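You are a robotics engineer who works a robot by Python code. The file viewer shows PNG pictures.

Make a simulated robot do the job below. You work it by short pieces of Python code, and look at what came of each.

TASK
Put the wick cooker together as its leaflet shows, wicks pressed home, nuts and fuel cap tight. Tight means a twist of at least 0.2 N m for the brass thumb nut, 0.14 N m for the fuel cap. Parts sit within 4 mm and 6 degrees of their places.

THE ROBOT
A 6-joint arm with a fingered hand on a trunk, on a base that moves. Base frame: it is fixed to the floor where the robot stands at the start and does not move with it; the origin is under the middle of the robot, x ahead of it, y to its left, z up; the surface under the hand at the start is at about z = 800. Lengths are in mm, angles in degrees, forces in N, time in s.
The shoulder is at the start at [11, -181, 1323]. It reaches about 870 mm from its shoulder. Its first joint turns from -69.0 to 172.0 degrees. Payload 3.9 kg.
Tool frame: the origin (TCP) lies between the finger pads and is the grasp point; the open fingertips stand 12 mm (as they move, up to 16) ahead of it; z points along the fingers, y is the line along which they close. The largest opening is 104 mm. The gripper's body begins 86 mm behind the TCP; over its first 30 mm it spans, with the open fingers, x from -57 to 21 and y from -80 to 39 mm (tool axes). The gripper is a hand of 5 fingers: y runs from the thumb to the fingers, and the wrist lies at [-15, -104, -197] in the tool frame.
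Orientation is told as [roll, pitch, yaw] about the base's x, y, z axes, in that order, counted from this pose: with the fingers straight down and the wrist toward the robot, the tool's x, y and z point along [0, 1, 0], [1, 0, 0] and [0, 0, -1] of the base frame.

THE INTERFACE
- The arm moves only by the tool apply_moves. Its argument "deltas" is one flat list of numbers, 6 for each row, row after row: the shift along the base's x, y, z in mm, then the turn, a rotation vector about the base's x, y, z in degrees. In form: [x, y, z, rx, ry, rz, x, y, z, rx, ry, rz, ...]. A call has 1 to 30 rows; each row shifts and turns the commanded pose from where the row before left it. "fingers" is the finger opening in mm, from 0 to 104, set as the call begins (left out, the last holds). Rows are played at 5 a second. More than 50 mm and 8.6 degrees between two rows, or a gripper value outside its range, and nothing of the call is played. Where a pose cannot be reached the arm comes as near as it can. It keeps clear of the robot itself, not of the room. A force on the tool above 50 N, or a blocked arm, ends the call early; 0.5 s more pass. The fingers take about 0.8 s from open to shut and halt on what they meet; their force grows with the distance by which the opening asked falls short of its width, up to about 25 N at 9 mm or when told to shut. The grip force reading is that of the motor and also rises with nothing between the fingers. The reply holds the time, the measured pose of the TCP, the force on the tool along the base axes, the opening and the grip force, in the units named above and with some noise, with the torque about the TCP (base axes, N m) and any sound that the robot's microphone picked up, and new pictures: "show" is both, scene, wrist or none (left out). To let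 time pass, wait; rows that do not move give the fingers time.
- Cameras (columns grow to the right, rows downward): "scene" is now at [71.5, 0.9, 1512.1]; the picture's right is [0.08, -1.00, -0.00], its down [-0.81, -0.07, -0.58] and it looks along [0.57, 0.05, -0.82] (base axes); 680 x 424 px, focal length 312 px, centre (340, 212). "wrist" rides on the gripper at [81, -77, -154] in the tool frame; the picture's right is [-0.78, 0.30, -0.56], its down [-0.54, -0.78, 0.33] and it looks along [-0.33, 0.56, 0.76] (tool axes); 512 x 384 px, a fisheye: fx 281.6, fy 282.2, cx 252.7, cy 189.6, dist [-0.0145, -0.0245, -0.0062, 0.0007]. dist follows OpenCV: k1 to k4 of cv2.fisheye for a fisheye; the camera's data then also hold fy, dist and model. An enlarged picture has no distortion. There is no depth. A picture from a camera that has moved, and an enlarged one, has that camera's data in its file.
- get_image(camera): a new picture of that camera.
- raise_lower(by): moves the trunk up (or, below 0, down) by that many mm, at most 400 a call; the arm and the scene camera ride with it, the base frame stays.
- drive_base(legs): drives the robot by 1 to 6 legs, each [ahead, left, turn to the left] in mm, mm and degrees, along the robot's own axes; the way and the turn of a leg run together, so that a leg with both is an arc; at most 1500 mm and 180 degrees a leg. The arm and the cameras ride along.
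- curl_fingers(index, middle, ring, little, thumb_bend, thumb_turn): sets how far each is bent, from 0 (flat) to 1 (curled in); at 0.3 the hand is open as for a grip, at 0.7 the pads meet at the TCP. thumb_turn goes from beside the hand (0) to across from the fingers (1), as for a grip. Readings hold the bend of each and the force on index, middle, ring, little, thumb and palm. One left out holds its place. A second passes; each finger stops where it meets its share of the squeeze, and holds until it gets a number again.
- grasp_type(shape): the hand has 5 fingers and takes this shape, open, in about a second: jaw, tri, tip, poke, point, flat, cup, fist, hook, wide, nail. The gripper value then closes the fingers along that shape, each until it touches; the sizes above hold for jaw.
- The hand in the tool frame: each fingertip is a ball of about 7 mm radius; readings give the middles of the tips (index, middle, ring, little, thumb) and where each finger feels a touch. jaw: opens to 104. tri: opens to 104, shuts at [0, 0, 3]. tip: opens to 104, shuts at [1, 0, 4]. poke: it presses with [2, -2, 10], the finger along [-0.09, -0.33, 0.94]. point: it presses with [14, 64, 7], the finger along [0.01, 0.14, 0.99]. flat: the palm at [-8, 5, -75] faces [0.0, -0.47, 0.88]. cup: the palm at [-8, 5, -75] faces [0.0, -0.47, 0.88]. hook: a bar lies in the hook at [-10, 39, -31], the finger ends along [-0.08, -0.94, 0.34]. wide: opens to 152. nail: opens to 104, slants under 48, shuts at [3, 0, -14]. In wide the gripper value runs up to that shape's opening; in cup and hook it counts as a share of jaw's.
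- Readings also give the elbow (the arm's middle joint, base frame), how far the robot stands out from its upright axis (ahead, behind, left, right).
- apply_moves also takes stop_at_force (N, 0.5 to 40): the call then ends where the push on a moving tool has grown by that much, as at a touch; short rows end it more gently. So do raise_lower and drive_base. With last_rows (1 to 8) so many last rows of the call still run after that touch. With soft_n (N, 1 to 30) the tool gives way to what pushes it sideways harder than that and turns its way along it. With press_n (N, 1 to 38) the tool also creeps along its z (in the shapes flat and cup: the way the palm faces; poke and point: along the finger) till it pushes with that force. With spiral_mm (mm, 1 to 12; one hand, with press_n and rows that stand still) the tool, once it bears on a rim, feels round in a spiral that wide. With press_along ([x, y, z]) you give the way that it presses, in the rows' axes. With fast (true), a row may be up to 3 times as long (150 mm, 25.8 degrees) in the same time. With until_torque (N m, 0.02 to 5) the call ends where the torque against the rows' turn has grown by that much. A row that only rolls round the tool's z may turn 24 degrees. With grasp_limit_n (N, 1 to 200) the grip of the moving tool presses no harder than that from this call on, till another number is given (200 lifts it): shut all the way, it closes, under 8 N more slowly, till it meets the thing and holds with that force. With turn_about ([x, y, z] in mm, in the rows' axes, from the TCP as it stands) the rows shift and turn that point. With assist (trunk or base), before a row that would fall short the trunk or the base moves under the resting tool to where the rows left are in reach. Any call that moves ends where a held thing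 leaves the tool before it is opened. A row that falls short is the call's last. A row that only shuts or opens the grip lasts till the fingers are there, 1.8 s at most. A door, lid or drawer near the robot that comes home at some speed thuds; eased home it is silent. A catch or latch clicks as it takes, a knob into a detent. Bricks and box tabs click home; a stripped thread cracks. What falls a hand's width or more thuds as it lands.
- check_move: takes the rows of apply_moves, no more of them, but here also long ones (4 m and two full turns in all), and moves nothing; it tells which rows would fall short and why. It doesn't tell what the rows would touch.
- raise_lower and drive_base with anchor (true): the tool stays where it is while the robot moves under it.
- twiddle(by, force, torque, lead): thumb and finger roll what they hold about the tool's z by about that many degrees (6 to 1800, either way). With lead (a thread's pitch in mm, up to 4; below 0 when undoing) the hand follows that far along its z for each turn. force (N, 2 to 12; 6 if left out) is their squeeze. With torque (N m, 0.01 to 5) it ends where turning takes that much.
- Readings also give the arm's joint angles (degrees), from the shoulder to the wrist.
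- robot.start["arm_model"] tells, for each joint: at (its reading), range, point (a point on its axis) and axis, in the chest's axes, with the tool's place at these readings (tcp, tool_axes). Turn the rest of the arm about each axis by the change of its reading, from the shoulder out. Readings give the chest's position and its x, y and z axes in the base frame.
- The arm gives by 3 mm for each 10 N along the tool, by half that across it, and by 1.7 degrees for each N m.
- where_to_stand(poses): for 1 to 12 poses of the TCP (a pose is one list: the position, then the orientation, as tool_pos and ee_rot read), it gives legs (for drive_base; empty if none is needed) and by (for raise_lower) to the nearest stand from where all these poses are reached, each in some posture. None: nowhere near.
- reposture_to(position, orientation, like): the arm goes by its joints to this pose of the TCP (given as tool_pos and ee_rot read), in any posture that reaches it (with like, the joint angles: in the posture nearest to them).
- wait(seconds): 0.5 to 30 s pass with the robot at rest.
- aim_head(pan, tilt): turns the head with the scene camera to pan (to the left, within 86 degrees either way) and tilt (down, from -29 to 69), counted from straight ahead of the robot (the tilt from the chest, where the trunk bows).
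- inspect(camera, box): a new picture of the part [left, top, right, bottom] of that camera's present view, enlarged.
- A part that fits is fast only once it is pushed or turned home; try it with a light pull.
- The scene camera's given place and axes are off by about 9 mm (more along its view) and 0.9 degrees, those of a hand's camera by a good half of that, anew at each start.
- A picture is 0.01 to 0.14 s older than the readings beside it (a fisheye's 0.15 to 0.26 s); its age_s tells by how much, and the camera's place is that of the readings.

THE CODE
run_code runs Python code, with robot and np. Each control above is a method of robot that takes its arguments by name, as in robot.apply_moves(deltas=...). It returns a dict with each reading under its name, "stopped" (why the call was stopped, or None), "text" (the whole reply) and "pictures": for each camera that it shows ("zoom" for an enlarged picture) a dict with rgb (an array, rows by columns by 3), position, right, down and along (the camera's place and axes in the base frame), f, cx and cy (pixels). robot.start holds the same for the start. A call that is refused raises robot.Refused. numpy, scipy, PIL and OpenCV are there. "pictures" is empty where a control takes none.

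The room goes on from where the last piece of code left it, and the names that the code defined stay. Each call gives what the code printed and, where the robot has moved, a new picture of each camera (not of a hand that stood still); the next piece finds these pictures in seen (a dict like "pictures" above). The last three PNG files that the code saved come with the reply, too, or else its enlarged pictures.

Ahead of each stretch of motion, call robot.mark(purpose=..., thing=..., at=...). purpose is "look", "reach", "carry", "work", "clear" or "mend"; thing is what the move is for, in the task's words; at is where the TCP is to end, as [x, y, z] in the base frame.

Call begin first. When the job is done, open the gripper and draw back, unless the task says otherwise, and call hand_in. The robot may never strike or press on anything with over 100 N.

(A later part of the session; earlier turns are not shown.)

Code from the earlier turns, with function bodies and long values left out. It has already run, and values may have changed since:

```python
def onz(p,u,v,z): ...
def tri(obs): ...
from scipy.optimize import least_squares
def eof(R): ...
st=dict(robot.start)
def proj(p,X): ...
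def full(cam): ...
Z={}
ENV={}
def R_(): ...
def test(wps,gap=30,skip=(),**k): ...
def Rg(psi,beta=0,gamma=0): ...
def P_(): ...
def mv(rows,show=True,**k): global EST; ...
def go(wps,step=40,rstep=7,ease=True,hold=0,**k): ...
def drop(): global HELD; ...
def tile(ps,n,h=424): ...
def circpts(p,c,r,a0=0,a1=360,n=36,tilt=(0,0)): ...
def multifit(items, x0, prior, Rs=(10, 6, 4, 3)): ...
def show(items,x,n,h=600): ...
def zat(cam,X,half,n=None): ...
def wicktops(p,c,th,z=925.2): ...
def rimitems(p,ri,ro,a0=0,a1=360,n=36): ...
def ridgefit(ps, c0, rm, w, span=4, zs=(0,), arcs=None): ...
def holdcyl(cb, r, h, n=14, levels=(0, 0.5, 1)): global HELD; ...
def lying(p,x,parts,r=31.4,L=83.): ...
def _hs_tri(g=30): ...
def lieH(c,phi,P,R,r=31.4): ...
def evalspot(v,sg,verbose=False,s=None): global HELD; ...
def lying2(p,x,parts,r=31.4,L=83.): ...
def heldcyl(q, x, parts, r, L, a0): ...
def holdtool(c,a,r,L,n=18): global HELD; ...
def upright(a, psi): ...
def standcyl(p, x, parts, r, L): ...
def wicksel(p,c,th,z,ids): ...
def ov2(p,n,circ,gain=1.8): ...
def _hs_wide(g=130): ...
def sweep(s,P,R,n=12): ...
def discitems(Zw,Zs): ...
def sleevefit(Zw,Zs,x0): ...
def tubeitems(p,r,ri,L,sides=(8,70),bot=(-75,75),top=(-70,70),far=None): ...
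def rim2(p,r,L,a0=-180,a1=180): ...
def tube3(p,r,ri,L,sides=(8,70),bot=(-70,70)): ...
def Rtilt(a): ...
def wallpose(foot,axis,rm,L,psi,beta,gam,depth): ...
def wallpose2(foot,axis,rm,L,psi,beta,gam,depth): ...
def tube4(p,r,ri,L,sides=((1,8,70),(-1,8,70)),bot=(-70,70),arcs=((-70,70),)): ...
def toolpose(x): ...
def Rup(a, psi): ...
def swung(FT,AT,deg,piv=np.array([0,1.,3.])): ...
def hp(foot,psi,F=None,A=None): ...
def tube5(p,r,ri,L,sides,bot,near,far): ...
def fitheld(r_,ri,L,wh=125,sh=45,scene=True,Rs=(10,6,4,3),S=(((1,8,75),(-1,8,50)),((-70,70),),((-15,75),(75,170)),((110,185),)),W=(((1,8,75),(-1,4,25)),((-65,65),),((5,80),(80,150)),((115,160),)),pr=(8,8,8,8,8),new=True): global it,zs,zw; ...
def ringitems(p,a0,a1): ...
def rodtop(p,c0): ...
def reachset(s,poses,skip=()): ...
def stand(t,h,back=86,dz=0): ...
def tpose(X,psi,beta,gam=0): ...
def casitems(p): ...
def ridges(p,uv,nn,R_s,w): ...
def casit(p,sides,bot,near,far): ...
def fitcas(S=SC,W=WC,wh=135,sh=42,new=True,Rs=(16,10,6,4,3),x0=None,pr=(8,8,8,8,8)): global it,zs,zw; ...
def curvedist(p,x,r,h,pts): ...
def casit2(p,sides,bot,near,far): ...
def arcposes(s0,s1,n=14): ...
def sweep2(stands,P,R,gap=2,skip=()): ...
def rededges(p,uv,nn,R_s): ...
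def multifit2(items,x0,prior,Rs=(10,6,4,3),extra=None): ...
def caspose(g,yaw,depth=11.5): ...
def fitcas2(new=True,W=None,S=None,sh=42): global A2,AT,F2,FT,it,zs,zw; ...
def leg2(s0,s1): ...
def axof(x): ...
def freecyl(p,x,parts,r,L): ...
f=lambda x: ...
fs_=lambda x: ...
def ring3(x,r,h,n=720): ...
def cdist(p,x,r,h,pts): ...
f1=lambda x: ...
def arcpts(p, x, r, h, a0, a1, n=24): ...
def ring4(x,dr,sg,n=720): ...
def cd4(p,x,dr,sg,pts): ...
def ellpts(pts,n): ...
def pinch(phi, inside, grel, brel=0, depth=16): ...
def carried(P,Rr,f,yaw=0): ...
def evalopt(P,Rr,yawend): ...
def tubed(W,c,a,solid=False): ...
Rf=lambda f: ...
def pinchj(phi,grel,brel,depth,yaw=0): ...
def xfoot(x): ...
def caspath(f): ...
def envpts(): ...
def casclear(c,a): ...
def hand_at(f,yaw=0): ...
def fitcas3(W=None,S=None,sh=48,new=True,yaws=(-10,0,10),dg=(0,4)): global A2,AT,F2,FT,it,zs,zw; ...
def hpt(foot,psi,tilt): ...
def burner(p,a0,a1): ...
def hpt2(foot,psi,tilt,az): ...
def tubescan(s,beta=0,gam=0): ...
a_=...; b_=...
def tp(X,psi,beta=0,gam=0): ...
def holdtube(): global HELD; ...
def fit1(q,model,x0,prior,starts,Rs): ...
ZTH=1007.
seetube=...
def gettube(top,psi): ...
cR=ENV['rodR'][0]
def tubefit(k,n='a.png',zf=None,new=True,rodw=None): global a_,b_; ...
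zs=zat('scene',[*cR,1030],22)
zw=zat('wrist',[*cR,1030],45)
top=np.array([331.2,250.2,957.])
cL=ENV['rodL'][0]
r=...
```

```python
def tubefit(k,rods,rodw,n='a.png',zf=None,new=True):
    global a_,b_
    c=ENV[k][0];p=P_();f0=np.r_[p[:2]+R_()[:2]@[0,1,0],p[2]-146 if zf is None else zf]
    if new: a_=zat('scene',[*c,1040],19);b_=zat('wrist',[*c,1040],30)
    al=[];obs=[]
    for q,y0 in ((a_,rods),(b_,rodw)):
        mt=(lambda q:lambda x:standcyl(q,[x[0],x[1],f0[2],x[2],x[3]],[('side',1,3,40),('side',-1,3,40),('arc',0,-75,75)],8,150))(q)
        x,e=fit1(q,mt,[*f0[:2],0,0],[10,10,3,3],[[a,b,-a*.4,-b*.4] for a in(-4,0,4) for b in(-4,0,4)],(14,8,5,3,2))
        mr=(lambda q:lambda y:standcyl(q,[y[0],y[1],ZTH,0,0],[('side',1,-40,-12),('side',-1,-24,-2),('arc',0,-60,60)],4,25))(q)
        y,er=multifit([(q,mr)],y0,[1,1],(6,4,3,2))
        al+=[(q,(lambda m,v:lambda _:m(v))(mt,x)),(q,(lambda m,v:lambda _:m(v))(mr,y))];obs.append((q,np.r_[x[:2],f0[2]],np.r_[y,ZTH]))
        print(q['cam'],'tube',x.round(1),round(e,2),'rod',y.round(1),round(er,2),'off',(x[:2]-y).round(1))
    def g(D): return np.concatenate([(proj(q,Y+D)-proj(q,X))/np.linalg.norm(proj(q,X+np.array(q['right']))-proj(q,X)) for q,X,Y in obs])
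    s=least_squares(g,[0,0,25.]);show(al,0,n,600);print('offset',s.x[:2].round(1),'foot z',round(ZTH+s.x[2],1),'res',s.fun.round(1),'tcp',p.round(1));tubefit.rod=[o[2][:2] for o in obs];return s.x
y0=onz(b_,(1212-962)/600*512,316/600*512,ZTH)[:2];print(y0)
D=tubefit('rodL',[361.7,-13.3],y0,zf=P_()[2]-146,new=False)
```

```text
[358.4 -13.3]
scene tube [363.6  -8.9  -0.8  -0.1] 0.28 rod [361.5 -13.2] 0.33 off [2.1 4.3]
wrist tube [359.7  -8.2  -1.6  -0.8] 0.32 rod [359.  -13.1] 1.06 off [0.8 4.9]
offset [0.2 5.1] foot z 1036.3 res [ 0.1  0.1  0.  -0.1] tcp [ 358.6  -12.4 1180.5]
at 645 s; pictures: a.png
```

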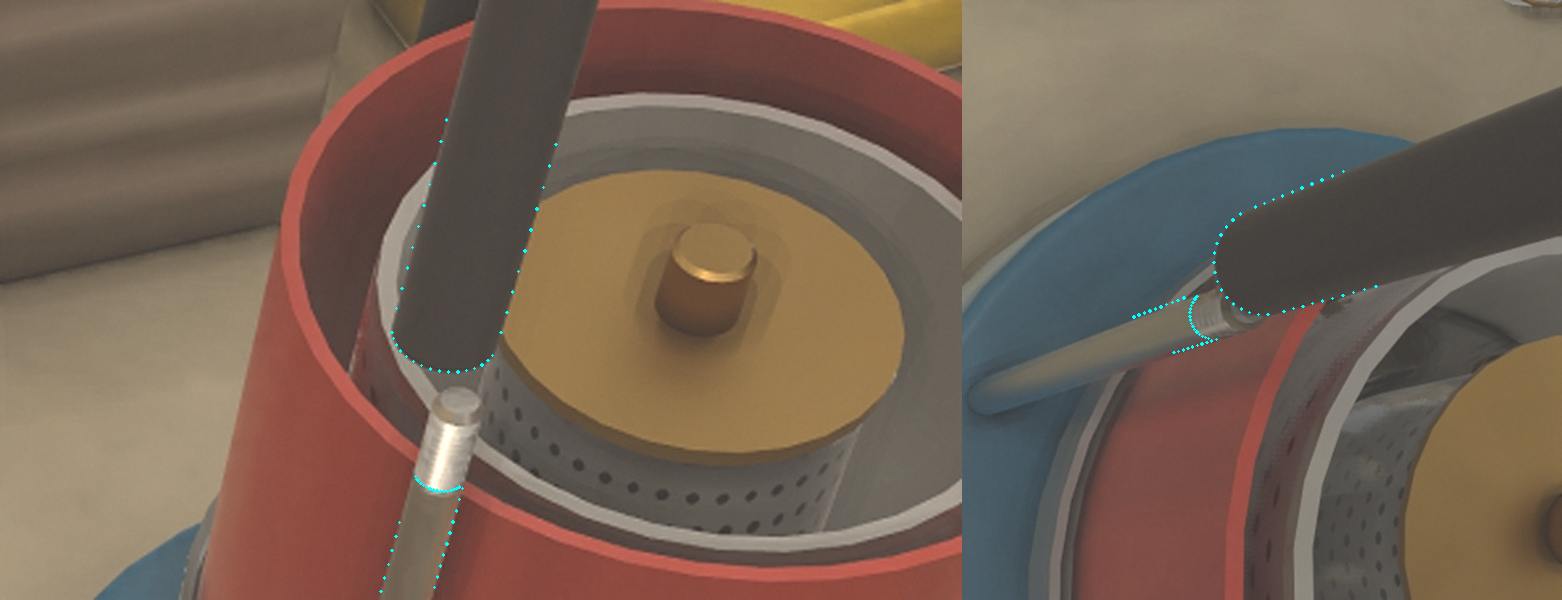

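```python
r=mv([[-D[0]*.6,-D[1]*.6,-4,0,0,0],[-D[0]*.4,-D[1]*.4,-3.5,0,0,0],[0]*6,[0]*6,[0]*6])
D=tubefit('rodL',*tubefit.rod,zf=P_()[2]-145)
```

```text
t 645.6 pos [357.9, -16.0, 1172.6] rot [0.2, -0.3, 40.1] F [-0.07, -0.07, -0.3] M [0.0, 0.0, 0.0] gap 7.6 ff [4.0, 5.6, 0.0, 0.0, 7.9, 0.0]  
scene tube [361.8 -14.3  -0.4  -0.5] 0.32 rod [361.4 -13.1] 0.33 off [ 0.5 -1.1]
wrist tube [359.4 -11.9 -12.6   1.3] 0.47 rod [359.8 -13.2] 0.89 off [-0.4  1.3]
offset [-1.9  0.8] foot z 1030.8 res [-0.6 -0.4 -0.2  0.7] tcp [ 358.2  -17.  1172.9]
at 646 s; pictures: scene, wrist, a.png
```

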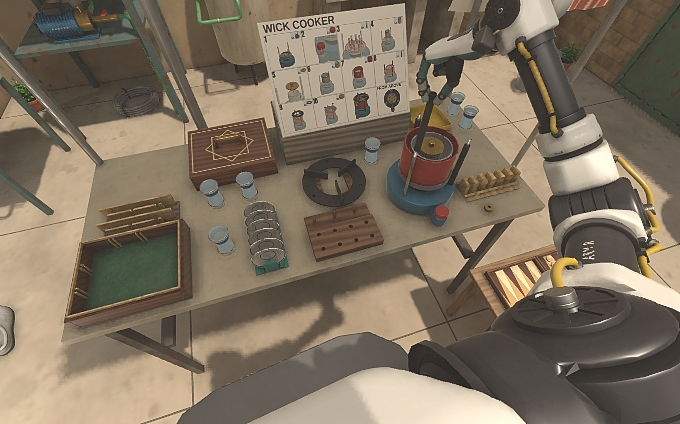

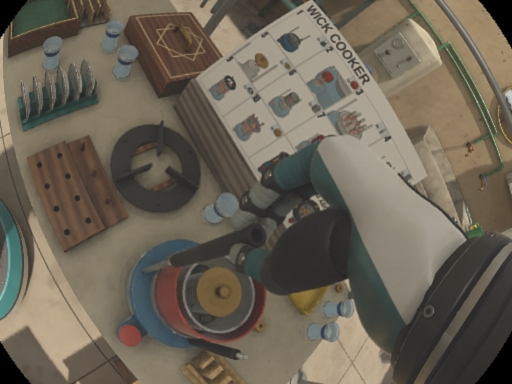

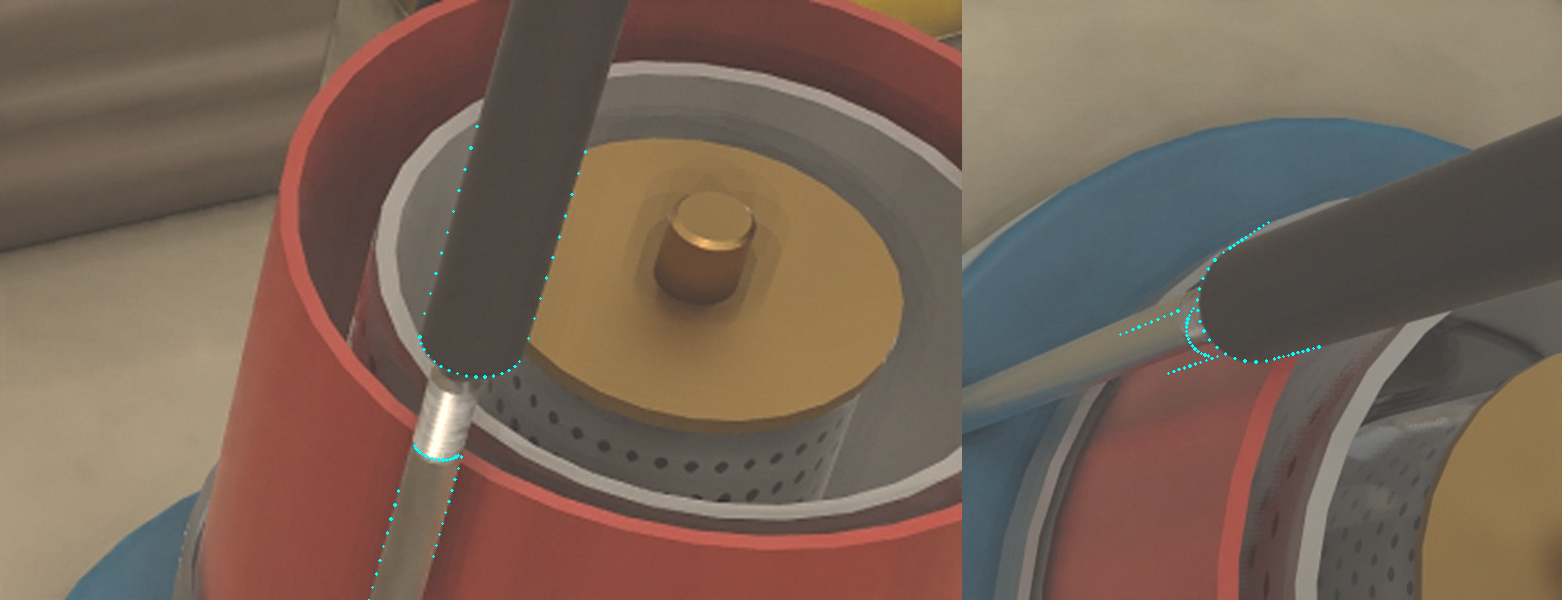

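```python
r=mv([[.4,.7,-1.5,0,0,0],[0,0,-3,0,0,0]]+[[0,0,-4.5,0,0,0]]*5,stop_at_force=3)
print(r.get('touch'),r['finger forces'])
zs=zat('scene',[*cL,1030],22);zw=zat('wrist',[*cL,1030],45);tile([zs,zw],'b.png',500)
```

```text
t 647.4 pos [357.7, -16.5, 1146.0] rot [0.2, -0.3, 40.1] F [0.4, 0.8, 0.4] M [0.02, 0.02, -0.01] gap 7.7 ff [4.0, 5.8, 0.0, 0.1, 8.1, 0.0]  
[[4.5, 7.4, 3.2], [-5.9, 8.3, 5.0], None, None, [-0.2, -5.3, 3.5]] [4.0, 5.8, 0.0, 0.1, 8.1, 0.0]
at 647 s; pictures: scene, wrist, b.png
```

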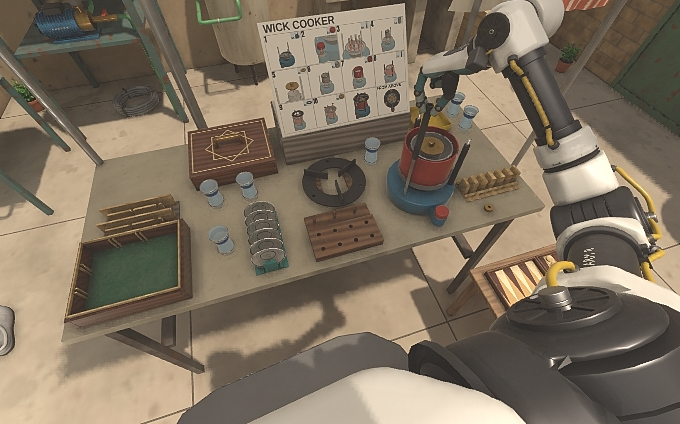

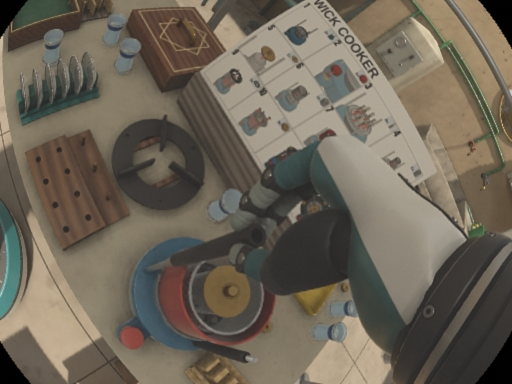

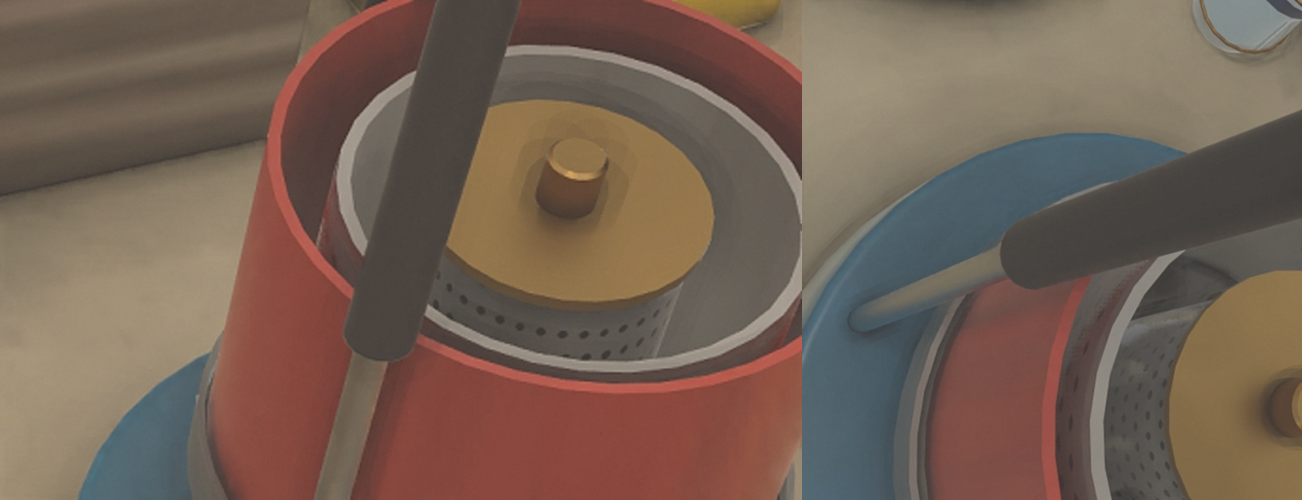

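```python
r=go([([357.6,-13.4,1085],None),([357.6,-12.8,1016],None)],step=26,hold=0)
r=mv([[0,0,-4,0,0,0],[0,0,-4,0,0,0],[0,0,-3,0,0,0]],stop_at_force=3.2)
print(r.get('touch'),r['finger forces'])
if P_()[2]<1012:
    robot.mark(purpose="clear",thing="black spacer tube",at=[358,-10,1055])
    r=mv([[0,0,.5,0,0,0],[0]*6],fingers=19);drop();print(r['finger forces'],r.get('touch'))
    ENV['tubeL']=(ENV['rodL'][0],8,1008);p0=P_()
    r=go([(p0+[0,0,30],None),(p0+[2,6,52],None)],step=24,hold=2)
    Z['s10_plate']=zat('scene',[477,180,825],30);Z['w10_plate']=zat('wrist',[477,180,825],60)
    tile([Z['s10_plate'],Z['w10_plate']],'a.png',700);tile([zat('scene',[413,-77,940],44)],'b.png',600)
```

```text
t 649.0 pos [356.2, -12.6, 1014.0] rot [0.2, -0.3, 40.1] F [-0.2, -0.9, 0.2] M [0.0, 0.01, 0.0] gap 6.5 ff [4.2, 5.6, 0.0, 0.0, 7.2, 0.1]  
t 650.1 pos [357.0, -13.6, 1004.4] rot [0.2, -0.3, 40.1] F [-0.5, 0.1, -0.7] M [0.0, -0.02, 0.0] gap 6.4 ff [4.2, 5.4, 0.0, 0.1, 7.2, 0.0]  
[[4.7, 6.6, 2.0], [-5.0, 7.8, 5.4], None, None, [0.4, -5.4, 3.6]] [4.2, 5.4, 0.0, 0.1, 7.2, 0.0]
t 651.7 pos [356.8, -13.6, 1004.6] rot [0.2, -0.3, 40.1] F [0.1, -0.6, -0.1] M [0.0, 0.01, 0.02] gap 17.7 ff [0.1, 0.1, 0.1, 0.1, 0.0, 0.0]  
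[0.1, 0.1, 0.1, 0.1, 0.0, 0.0] None
t 653.0 pos [358.4, -7.8, 1057.8] rot [0.2, -0.3, 40.1] F [0.2, 0.12, 0.57] M [0.02, 0.0, 0.0] gap 17.7 ff [0.0, 0.0, 0.0, 0.0, 0.0, 0.0]
at 653 s; pictures: scene, wrist, a.png, b.png
```

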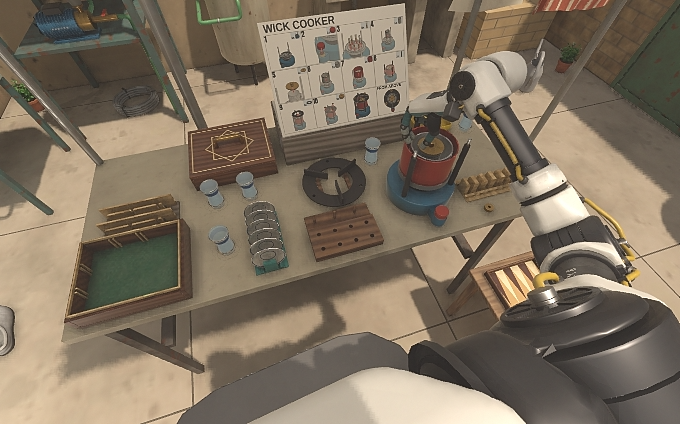

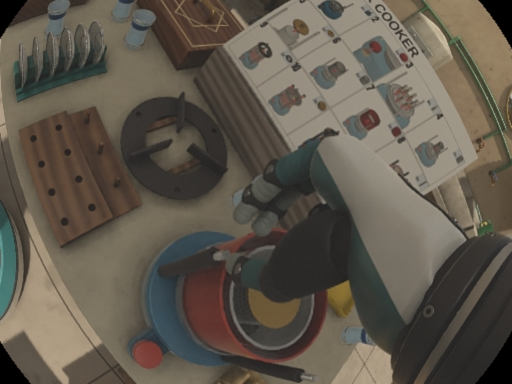

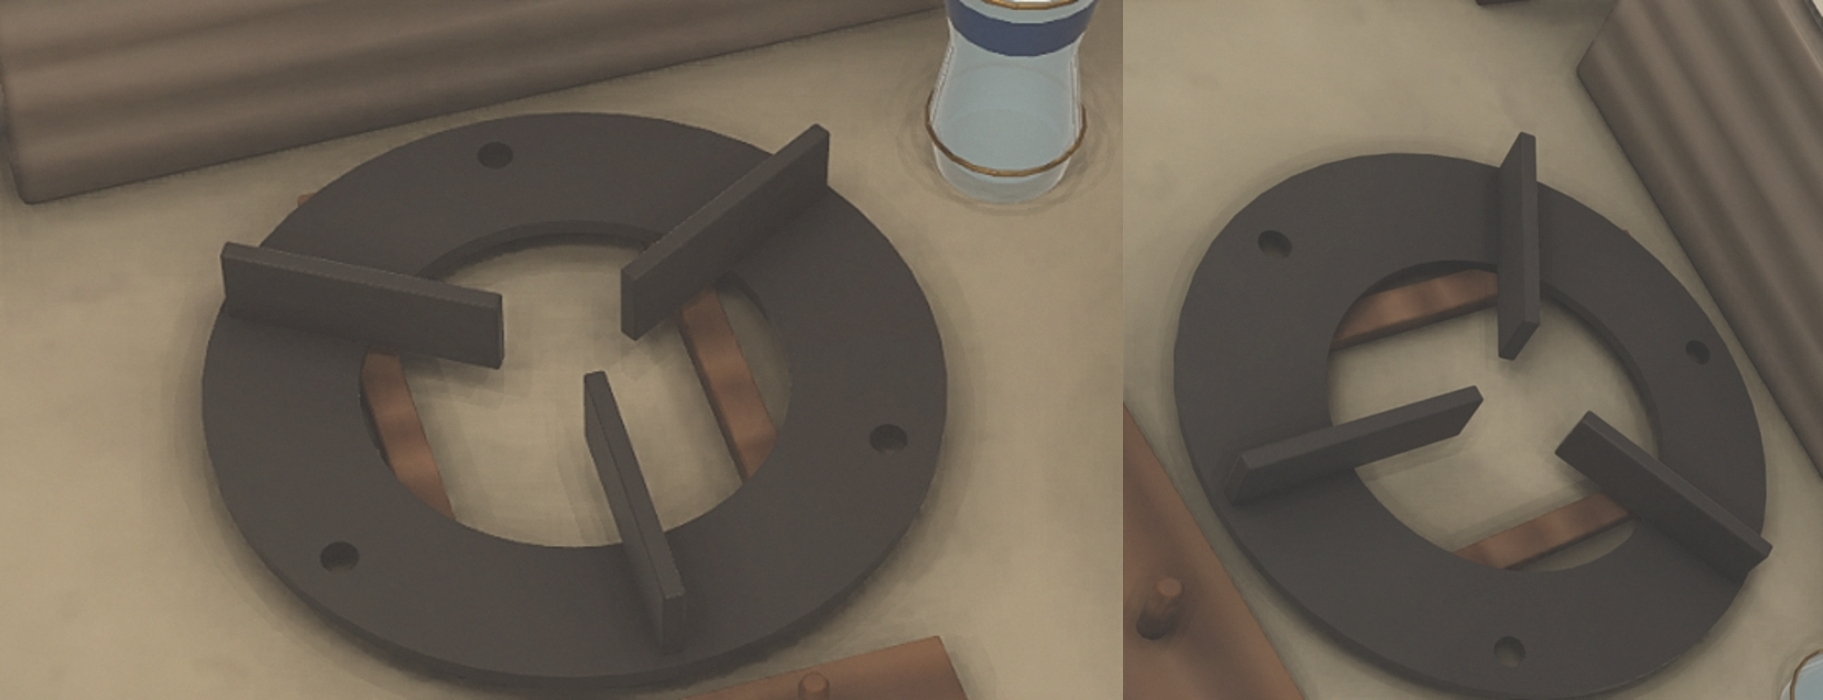

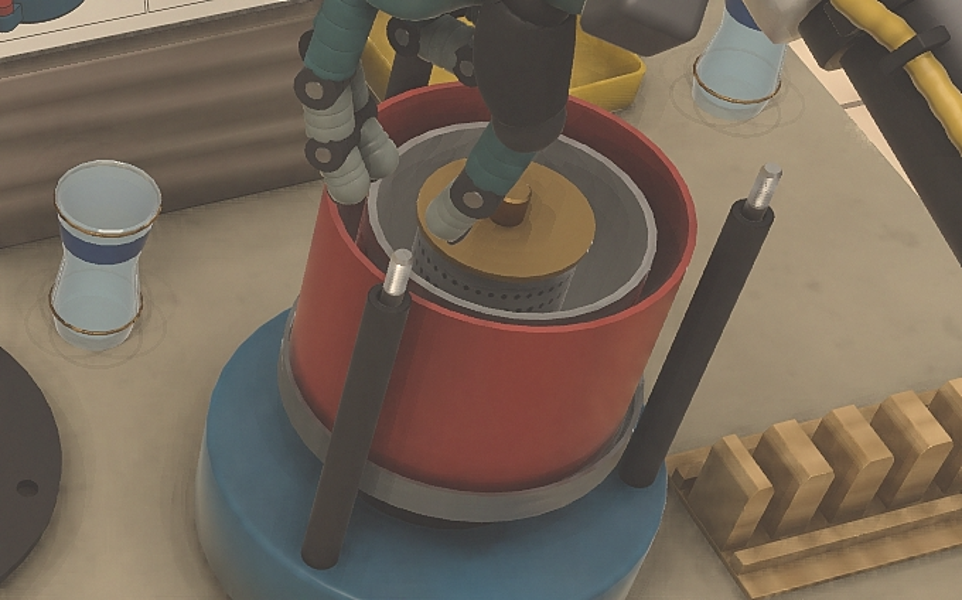

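```python
sp,wp=Z['s10_plate'],Z['w10_plate'];k1=700/424;k2=700/512
pts={'hA':((495,155),(1697,352)),'hB':((888,438),(1509,651)),'hC':((339,556),(1274,243)),'f1o':((225,249),(1527,135)),'f1i':((499,300),(1532,322)),'f2o':((822,130),(1766,552)),'f2i':((630,274),(1586,417)),'f3i':((595,374),(1479,393)),'f3o':((673,597),(1248,460)),'f2ib':((630,333),(1560,452)),'f3ob':((671,646),(1234,498)),'f1ib':((498,362),(1508,357))}
PP={}
for k,(a,b) in pts.items():
    X,res=tri([(sp,a[0]/k1,a[1]/k1),(wp,(b[0]-1123)/k2,b[1]/k2)]);PP[k]=X;print(k,X.round(1),res.round(1))
pc=(PP['hA']+PP['hB']+PP['hC'])/3;print(pc)
for k,X in PP.items(): d=X-pc;print(k,round(np.hypot(*d[:2]),1),round(np.degrees(np.arctan2(d[1],d[0])),1),round(d[2],1))
it=[(p,(lambda p,a:lambda x:circpts(p,x[:3],x[3],*a,30))(p,a)) for p,a in ((sp,(-25,65)),(wp,(90,180)),(wp,(-30,60)))]+[(p,(lambda p,a:lambda x:circpts(p,x[:3],x[4],*a,30))(p,a)) for p,a in ((sp,(120,250)),(wp,(200,300)))]
x,e=multifit(it,[*pc,104,60],[3,3,2,5,5],(14,8,4,3));print(x,e);show(it,x,'a.png',640)
```

```text
hA [563.1 187.5 812.3] [0.1 0.1]
hB [444.2  95.5 813.7] [0.3 0.3]
hC [423.5 243.7 814.2] [0. 0.]
f1o [513.5 265.  837.5] [0.2 0.2]
f1i [484.9 194.4 838. ] [0. 0.]
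f2o [536.4  99.1 836.7] [0.5 0.5]
f2i [489.9 158.7 837.5] [0.1 0.1]
f3i [456.8 172.5 837.4] [0.2 0.2]
f3o [381.7 162.7 837.2] [0.4 0.4]
f2ib [491.1 158.4 812.3] [0.5 0.5]
f3ob [382.8 162.2 814.2] [0.5 0.5]
f1ib [486.4 195.4 812.2] [0.2 0.2]
[477.  175.5 813.4]
hA 87.0 7.9 -1.1
hB 86.5 -112.2 0.3
hC 86.6 128.1 0.8
f1o 96.6 67.8 24.0
f1i 20.5 67.1 24.6
f2o 96.8 -52.1 23.2
f2i 21.2 -52.4 24.1
f3i 20.4 -171.5 23.9
f3o 96.1 -172.3 23.8
f2ib 22.3 -50.5 -1.1
f3ob 95.1 -171.9 0.8
f1ib 21.9 64.5 -1.2
[477.1 175.3 812.5 100.9  57.8] 0.32726107264084686
at 653 s; pictures: a.png
```

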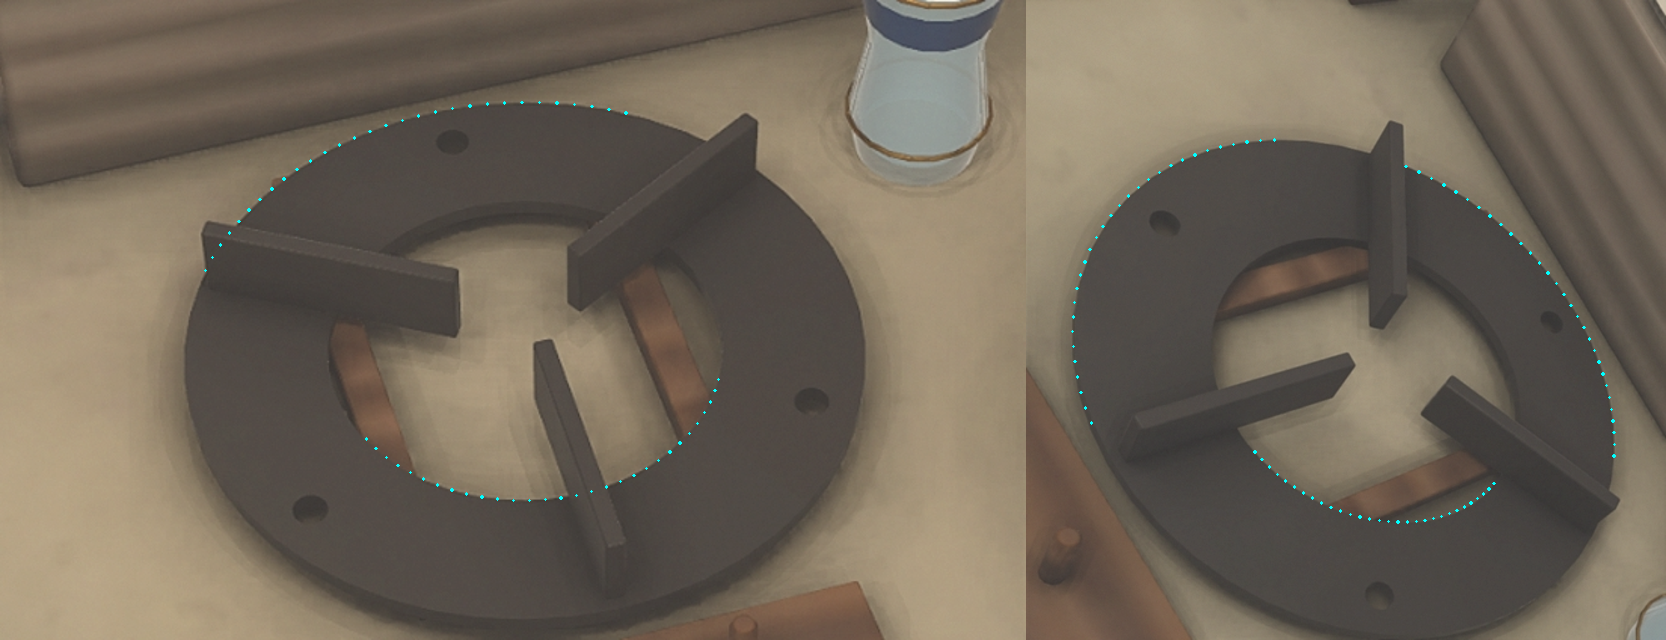

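```python
pcen=np.array([477.,175.4,813.]);ENV.pop('peg2',None)
for k in ('tube0','tube1','tube2'): ENV.pop(k,None)
ENV['pegs']=(np.array([341.,191.]),(6,66,9.7),838)
BP=11
def finpose(c,th,rho=33.,h=9.,beta=BP):
    # c: plate centre (top face), th: azimuth of the held fin
    Rr=Rg(th+90,beta);X=np.array(c,float)+[rho*np.cos(np.radians(th)),rho*np.sin(np.radians(th)),h];return X-Rr@np.array([0,-.5,3.]),Rr
for tip in ([6,7,4],[-11,7,4],[-27,8,0],[-42,10,-12],[0,-8,3]):
    P,Rr=finpose(pcen,-52);X=P+Rr@tip-pcen;print(tip,'r',round(np.hypot(*X[:2]),1),'h',round(X[2],1))
ck=np.array([413.8,-77.7,1011.])
psis=np.arange(-50,121,10);res=[]
for t in (120,170,220,270,320):
  for h in (5,15,25,35):
    for b in (60,86,130):
      for dz in (0,-70):
        s=stand(t,h,b,dz)
        m1=reachset(s,[finpose(pcen+[0,0,z],-52) for z in (0,100,240)]+[finpose(ck+[0,0,z],-50) for z in (0,45)])[0]
        if m1.min()<8: continue
        mn=reachset(s,[tpose([*c,808],p,0) for c in ([312,-267],[550,-226]) for p in psis])[0].reshape(2,-1)
        mr=reachset(s,[tpose([*ENV[k][0],1025],p,0) for k in ('rodB','rodL','rodR') for p in psis])[0].reshape(3,-1)
        res.append((round(m1.min()),(t,h,b,dz),mn.max(1).round().tolist(),((mr>2).sum(1)*10).tolist()))
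for x in sorted(res,key=lambda x:-min(x[2])-x[0])[:14]: print(x)
```

```text
[6, 7, 4] r 27.9 h 9.2
[-11, 7, 4] r 44.2 h 5.9
[-27, 8, 0] r 60.7 h 6.8
[-42, 10, -12] r 77.8 h 15.7
[0, -8, 3] r 33.8 h 9.0
(11, (120, 15, 60, 0), [26.0, 13.0], [150, 30, 30])
(14, (120, 15, 86, 0), [30.0, 3.0], [150, 40, 80])
(12, (120, 15, 130, -70), [24.0, -9.0], [140, 30, 110])
(12, (170, 5, 60, 0), [36.0, -13.0], [140, 60, 150])
(14, (170, 15, 86, 0), [34.0, -21.0], [150, 70, 60])
(12, (170, 15, 130, -70), [28.0, -26.0], [140, 70, 90])
(9, (120, 15, 130, 0), [37.0, -48.0], [160, 80, 150])
(14, (220, 15, 86, 0), [32.0, -53.0], [150, 120, 50])
(13, (170, 5, 86, 0), [40.0, -55.0], [160, 70, 140])
(12, (220, 15, 130, -70), [25.0, -57.0], [140, 100, 60])
(11, (220, 5, 60, 0), [40.0, -57.0], [140, 100, 140])
(10, (170, 15, 130, 0), [41.0, -68.0], [150, 150, 150])
(15, (220, 5, 86, 0), [41.0, -76.0], [140, 110, 140])
(14, (270, 15, 86, 0), [28.0, -82.0], [140, 70, 40])
at 653 s; pictures: none, as the robot has not moved
```

```python
import inspect as _i
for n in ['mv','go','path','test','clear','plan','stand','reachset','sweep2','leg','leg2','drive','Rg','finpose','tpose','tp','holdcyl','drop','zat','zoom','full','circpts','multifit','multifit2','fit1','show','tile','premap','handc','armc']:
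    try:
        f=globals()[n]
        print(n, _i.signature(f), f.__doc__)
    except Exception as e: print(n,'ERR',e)
print(ENV)
print(st.keys())
print(P_(), eof(R_()))
```

```text
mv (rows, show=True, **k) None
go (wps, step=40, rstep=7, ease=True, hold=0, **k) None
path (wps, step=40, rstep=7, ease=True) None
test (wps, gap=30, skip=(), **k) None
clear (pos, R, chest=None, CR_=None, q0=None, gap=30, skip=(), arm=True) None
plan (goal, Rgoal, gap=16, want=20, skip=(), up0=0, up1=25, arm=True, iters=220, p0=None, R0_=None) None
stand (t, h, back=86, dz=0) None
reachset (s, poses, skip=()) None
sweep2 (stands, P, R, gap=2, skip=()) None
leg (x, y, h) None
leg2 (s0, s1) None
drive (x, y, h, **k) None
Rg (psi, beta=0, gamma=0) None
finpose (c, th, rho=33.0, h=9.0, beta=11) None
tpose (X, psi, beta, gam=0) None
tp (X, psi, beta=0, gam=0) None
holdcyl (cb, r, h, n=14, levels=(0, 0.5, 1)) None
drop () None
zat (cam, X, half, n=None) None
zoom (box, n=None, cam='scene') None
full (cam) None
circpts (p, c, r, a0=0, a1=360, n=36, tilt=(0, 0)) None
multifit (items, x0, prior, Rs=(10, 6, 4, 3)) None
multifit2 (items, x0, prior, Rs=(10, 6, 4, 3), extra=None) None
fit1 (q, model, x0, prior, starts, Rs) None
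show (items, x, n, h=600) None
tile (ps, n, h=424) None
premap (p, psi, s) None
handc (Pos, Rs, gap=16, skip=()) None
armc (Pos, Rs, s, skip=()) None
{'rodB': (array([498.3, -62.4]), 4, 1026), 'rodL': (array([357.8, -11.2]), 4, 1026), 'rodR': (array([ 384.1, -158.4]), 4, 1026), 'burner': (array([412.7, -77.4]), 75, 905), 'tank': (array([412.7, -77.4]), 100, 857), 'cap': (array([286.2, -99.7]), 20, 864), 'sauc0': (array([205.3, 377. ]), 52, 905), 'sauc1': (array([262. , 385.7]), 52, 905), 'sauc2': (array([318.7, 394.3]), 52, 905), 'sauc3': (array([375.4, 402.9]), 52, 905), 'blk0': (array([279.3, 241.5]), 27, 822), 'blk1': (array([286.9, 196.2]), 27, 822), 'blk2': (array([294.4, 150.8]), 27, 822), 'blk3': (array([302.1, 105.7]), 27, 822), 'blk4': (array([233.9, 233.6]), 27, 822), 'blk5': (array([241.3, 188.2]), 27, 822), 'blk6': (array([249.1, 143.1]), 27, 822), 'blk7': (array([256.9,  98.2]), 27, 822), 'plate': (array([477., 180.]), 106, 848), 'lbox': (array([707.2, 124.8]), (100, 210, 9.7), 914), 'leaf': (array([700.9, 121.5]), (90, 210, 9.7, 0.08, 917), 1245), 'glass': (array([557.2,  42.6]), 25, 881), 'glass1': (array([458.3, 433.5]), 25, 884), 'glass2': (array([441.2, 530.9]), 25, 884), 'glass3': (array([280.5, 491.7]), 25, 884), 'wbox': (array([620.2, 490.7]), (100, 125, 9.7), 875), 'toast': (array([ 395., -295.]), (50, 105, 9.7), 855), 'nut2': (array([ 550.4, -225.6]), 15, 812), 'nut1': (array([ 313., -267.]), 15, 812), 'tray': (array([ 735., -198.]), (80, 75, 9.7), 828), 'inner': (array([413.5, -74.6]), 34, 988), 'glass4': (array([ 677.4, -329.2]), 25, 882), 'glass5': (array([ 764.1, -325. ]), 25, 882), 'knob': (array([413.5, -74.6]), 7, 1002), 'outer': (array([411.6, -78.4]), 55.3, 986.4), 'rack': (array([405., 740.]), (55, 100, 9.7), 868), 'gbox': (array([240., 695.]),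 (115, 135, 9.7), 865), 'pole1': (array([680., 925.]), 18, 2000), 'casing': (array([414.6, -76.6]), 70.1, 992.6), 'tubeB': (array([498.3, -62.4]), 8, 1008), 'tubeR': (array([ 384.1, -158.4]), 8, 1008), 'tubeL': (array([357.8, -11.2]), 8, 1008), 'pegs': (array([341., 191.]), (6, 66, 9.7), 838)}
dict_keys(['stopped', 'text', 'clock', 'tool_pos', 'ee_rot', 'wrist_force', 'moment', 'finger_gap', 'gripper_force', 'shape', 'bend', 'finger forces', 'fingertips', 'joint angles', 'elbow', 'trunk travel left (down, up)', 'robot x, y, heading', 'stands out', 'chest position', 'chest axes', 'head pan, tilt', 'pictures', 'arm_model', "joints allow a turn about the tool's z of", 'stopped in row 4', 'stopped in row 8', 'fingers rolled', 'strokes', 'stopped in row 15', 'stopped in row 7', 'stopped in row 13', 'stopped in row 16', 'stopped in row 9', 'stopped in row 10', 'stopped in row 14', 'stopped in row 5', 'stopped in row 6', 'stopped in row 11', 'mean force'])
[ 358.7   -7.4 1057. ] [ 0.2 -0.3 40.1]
at 653 s; pictures: none, as the robot has not moved
```

```python
import dis
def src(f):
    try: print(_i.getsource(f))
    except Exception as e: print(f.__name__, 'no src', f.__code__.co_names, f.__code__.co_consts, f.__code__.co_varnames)
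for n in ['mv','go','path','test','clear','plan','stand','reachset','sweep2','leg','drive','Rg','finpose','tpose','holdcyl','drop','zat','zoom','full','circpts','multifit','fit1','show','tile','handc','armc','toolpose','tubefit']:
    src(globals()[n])
p=full('scene')
from PIL import Image
Image.fromarray(p['rgb']).resize((1360,848)).save('a.png')
```

```text
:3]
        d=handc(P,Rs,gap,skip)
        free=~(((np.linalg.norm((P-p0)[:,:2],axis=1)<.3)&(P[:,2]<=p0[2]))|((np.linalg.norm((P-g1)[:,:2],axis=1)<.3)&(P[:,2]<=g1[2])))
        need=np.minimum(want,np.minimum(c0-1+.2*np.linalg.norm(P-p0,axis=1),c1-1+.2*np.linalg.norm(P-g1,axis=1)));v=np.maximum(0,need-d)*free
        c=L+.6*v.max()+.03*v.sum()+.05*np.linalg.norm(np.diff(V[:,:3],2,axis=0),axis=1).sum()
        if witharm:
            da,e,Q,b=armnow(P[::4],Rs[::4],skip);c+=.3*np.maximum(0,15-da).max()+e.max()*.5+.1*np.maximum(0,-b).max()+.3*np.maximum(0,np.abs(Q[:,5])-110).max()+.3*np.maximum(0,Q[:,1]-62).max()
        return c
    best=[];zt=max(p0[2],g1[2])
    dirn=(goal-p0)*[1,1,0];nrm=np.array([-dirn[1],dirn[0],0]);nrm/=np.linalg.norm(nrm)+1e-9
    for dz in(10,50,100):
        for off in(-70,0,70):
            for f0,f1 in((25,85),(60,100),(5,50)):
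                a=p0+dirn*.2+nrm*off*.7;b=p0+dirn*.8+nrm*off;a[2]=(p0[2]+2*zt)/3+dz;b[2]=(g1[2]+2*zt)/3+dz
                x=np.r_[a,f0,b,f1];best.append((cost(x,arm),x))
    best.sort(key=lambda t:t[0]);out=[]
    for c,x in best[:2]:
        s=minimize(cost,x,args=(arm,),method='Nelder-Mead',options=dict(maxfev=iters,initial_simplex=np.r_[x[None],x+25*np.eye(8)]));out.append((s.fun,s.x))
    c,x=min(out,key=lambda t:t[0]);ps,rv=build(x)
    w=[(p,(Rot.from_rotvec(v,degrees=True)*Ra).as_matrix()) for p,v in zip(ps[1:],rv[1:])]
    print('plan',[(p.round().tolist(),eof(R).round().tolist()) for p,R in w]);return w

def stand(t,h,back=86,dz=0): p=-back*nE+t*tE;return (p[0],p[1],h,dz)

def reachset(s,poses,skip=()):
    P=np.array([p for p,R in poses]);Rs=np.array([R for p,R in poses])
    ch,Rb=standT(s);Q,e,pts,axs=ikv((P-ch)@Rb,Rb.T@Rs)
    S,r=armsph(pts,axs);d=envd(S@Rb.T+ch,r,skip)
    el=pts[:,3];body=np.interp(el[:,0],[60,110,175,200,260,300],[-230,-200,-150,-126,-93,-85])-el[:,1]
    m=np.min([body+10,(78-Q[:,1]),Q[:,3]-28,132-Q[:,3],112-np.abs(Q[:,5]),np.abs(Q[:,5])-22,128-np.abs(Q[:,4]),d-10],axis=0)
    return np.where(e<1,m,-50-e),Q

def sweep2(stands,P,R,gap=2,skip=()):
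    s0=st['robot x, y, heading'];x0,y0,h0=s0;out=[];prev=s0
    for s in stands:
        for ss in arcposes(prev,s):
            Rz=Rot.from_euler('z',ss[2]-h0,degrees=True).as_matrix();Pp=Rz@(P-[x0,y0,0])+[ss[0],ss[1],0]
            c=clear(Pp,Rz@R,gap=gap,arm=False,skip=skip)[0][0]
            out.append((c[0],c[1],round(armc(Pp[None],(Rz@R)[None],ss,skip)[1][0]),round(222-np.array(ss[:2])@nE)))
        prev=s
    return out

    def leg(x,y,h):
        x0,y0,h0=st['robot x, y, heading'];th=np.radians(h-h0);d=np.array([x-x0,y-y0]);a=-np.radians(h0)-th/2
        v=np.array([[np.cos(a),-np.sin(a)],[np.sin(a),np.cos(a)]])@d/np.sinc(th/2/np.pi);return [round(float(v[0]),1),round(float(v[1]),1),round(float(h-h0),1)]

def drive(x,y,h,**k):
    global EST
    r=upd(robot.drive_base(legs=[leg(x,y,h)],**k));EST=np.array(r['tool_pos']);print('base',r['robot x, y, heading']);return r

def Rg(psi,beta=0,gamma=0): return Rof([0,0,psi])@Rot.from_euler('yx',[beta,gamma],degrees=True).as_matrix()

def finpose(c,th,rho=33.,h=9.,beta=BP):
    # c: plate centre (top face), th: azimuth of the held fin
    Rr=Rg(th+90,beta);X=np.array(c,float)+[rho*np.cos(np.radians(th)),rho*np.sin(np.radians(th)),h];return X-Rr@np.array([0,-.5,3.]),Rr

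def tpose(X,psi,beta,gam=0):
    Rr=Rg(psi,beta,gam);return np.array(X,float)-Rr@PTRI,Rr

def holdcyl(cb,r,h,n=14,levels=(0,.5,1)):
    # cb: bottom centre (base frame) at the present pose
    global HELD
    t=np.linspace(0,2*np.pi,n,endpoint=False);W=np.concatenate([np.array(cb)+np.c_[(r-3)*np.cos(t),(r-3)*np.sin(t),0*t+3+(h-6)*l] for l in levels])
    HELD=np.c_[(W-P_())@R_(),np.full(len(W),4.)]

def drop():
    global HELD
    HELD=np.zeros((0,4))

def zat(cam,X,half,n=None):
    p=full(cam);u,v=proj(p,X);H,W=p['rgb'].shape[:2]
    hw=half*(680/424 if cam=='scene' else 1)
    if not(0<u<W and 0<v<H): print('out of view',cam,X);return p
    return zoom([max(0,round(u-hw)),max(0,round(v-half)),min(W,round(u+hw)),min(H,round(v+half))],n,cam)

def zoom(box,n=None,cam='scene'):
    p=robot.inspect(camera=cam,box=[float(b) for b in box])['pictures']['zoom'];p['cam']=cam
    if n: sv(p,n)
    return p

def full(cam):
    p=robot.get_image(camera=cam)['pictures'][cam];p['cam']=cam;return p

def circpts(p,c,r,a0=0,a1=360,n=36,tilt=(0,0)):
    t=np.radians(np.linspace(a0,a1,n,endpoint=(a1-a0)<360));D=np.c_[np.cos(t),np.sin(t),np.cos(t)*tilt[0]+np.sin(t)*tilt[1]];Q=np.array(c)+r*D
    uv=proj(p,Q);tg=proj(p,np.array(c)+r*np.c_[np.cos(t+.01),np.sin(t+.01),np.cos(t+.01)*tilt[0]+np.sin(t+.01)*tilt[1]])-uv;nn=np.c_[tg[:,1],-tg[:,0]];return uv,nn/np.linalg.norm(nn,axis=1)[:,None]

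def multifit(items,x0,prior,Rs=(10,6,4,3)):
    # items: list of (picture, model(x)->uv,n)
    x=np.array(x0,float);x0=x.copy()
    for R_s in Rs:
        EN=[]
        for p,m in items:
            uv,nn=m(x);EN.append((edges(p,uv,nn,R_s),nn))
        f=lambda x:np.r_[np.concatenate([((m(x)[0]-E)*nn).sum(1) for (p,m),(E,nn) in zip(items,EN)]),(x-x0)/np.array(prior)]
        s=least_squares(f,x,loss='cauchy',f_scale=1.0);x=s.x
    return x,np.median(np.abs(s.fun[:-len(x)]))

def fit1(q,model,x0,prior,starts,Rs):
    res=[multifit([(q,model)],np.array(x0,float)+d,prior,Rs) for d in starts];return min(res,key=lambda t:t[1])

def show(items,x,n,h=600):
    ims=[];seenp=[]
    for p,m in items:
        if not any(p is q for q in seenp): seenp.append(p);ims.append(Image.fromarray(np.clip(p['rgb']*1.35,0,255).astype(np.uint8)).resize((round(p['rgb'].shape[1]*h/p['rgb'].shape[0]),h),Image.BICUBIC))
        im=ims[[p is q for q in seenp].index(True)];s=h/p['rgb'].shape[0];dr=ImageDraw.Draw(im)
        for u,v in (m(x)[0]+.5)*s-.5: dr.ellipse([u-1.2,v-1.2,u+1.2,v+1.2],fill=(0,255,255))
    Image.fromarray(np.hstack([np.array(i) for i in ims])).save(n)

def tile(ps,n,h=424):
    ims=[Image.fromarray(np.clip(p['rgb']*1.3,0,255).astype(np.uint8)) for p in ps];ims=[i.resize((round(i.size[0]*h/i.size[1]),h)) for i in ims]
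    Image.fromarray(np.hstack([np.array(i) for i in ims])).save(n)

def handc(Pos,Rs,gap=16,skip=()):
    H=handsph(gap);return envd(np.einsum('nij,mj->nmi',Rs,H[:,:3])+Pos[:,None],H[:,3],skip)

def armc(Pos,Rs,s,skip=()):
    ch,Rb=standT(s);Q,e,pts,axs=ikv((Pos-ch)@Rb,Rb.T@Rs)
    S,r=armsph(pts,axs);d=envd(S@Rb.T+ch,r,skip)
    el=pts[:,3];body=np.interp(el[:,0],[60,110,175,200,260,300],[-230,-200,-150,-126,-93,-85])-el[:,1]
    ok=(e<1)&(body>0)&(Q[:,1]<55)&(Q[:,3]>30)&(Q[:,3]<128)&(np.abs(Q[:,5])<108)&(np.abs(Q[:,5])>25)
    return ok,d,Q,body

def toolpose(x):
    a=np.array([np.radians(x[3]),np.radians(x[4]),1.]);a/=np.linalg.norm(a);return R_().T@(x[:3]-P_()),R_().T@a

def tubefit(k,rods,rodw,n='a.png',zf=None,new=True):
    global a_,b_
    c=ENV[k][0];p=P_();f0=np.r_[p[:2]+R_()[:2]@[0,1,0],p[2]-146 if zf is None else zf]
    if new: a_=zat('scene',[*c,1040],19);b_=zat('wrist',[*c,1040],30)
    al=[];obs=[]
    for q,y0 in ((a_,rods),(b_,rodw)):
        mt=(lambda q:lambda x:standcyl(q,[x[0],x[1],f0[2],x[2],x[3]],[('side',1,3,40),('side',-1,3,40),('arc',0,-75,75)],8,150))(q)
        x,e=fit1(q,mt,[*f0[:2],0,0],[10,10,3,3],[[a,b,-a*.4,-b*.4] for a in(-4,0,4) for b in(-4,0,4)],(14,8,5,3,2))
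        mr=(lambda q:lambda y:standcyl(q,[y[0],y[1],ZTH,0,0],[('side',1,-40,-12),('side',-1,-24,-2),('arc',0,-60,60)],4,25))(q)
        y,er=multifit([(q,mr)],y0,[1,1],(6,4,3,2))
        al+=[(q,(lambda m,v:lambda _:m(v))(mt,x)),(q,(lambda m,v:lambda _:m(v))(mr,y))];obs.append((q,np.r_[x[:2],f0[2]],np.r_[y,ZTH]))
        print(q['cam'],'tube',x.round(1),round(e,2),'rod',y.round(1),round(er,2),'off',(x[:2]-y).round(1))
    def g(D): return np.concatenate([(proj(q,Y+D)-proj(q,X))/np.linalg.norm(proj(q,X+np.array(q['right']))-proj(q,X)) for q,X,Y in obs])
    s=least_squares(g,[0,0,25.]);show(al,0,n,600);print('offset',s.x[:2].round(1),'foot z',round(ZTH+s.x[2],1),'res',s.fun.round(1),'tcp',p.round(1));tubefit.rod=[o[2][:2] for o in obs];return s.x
at 653 s; pictures: a.png
```

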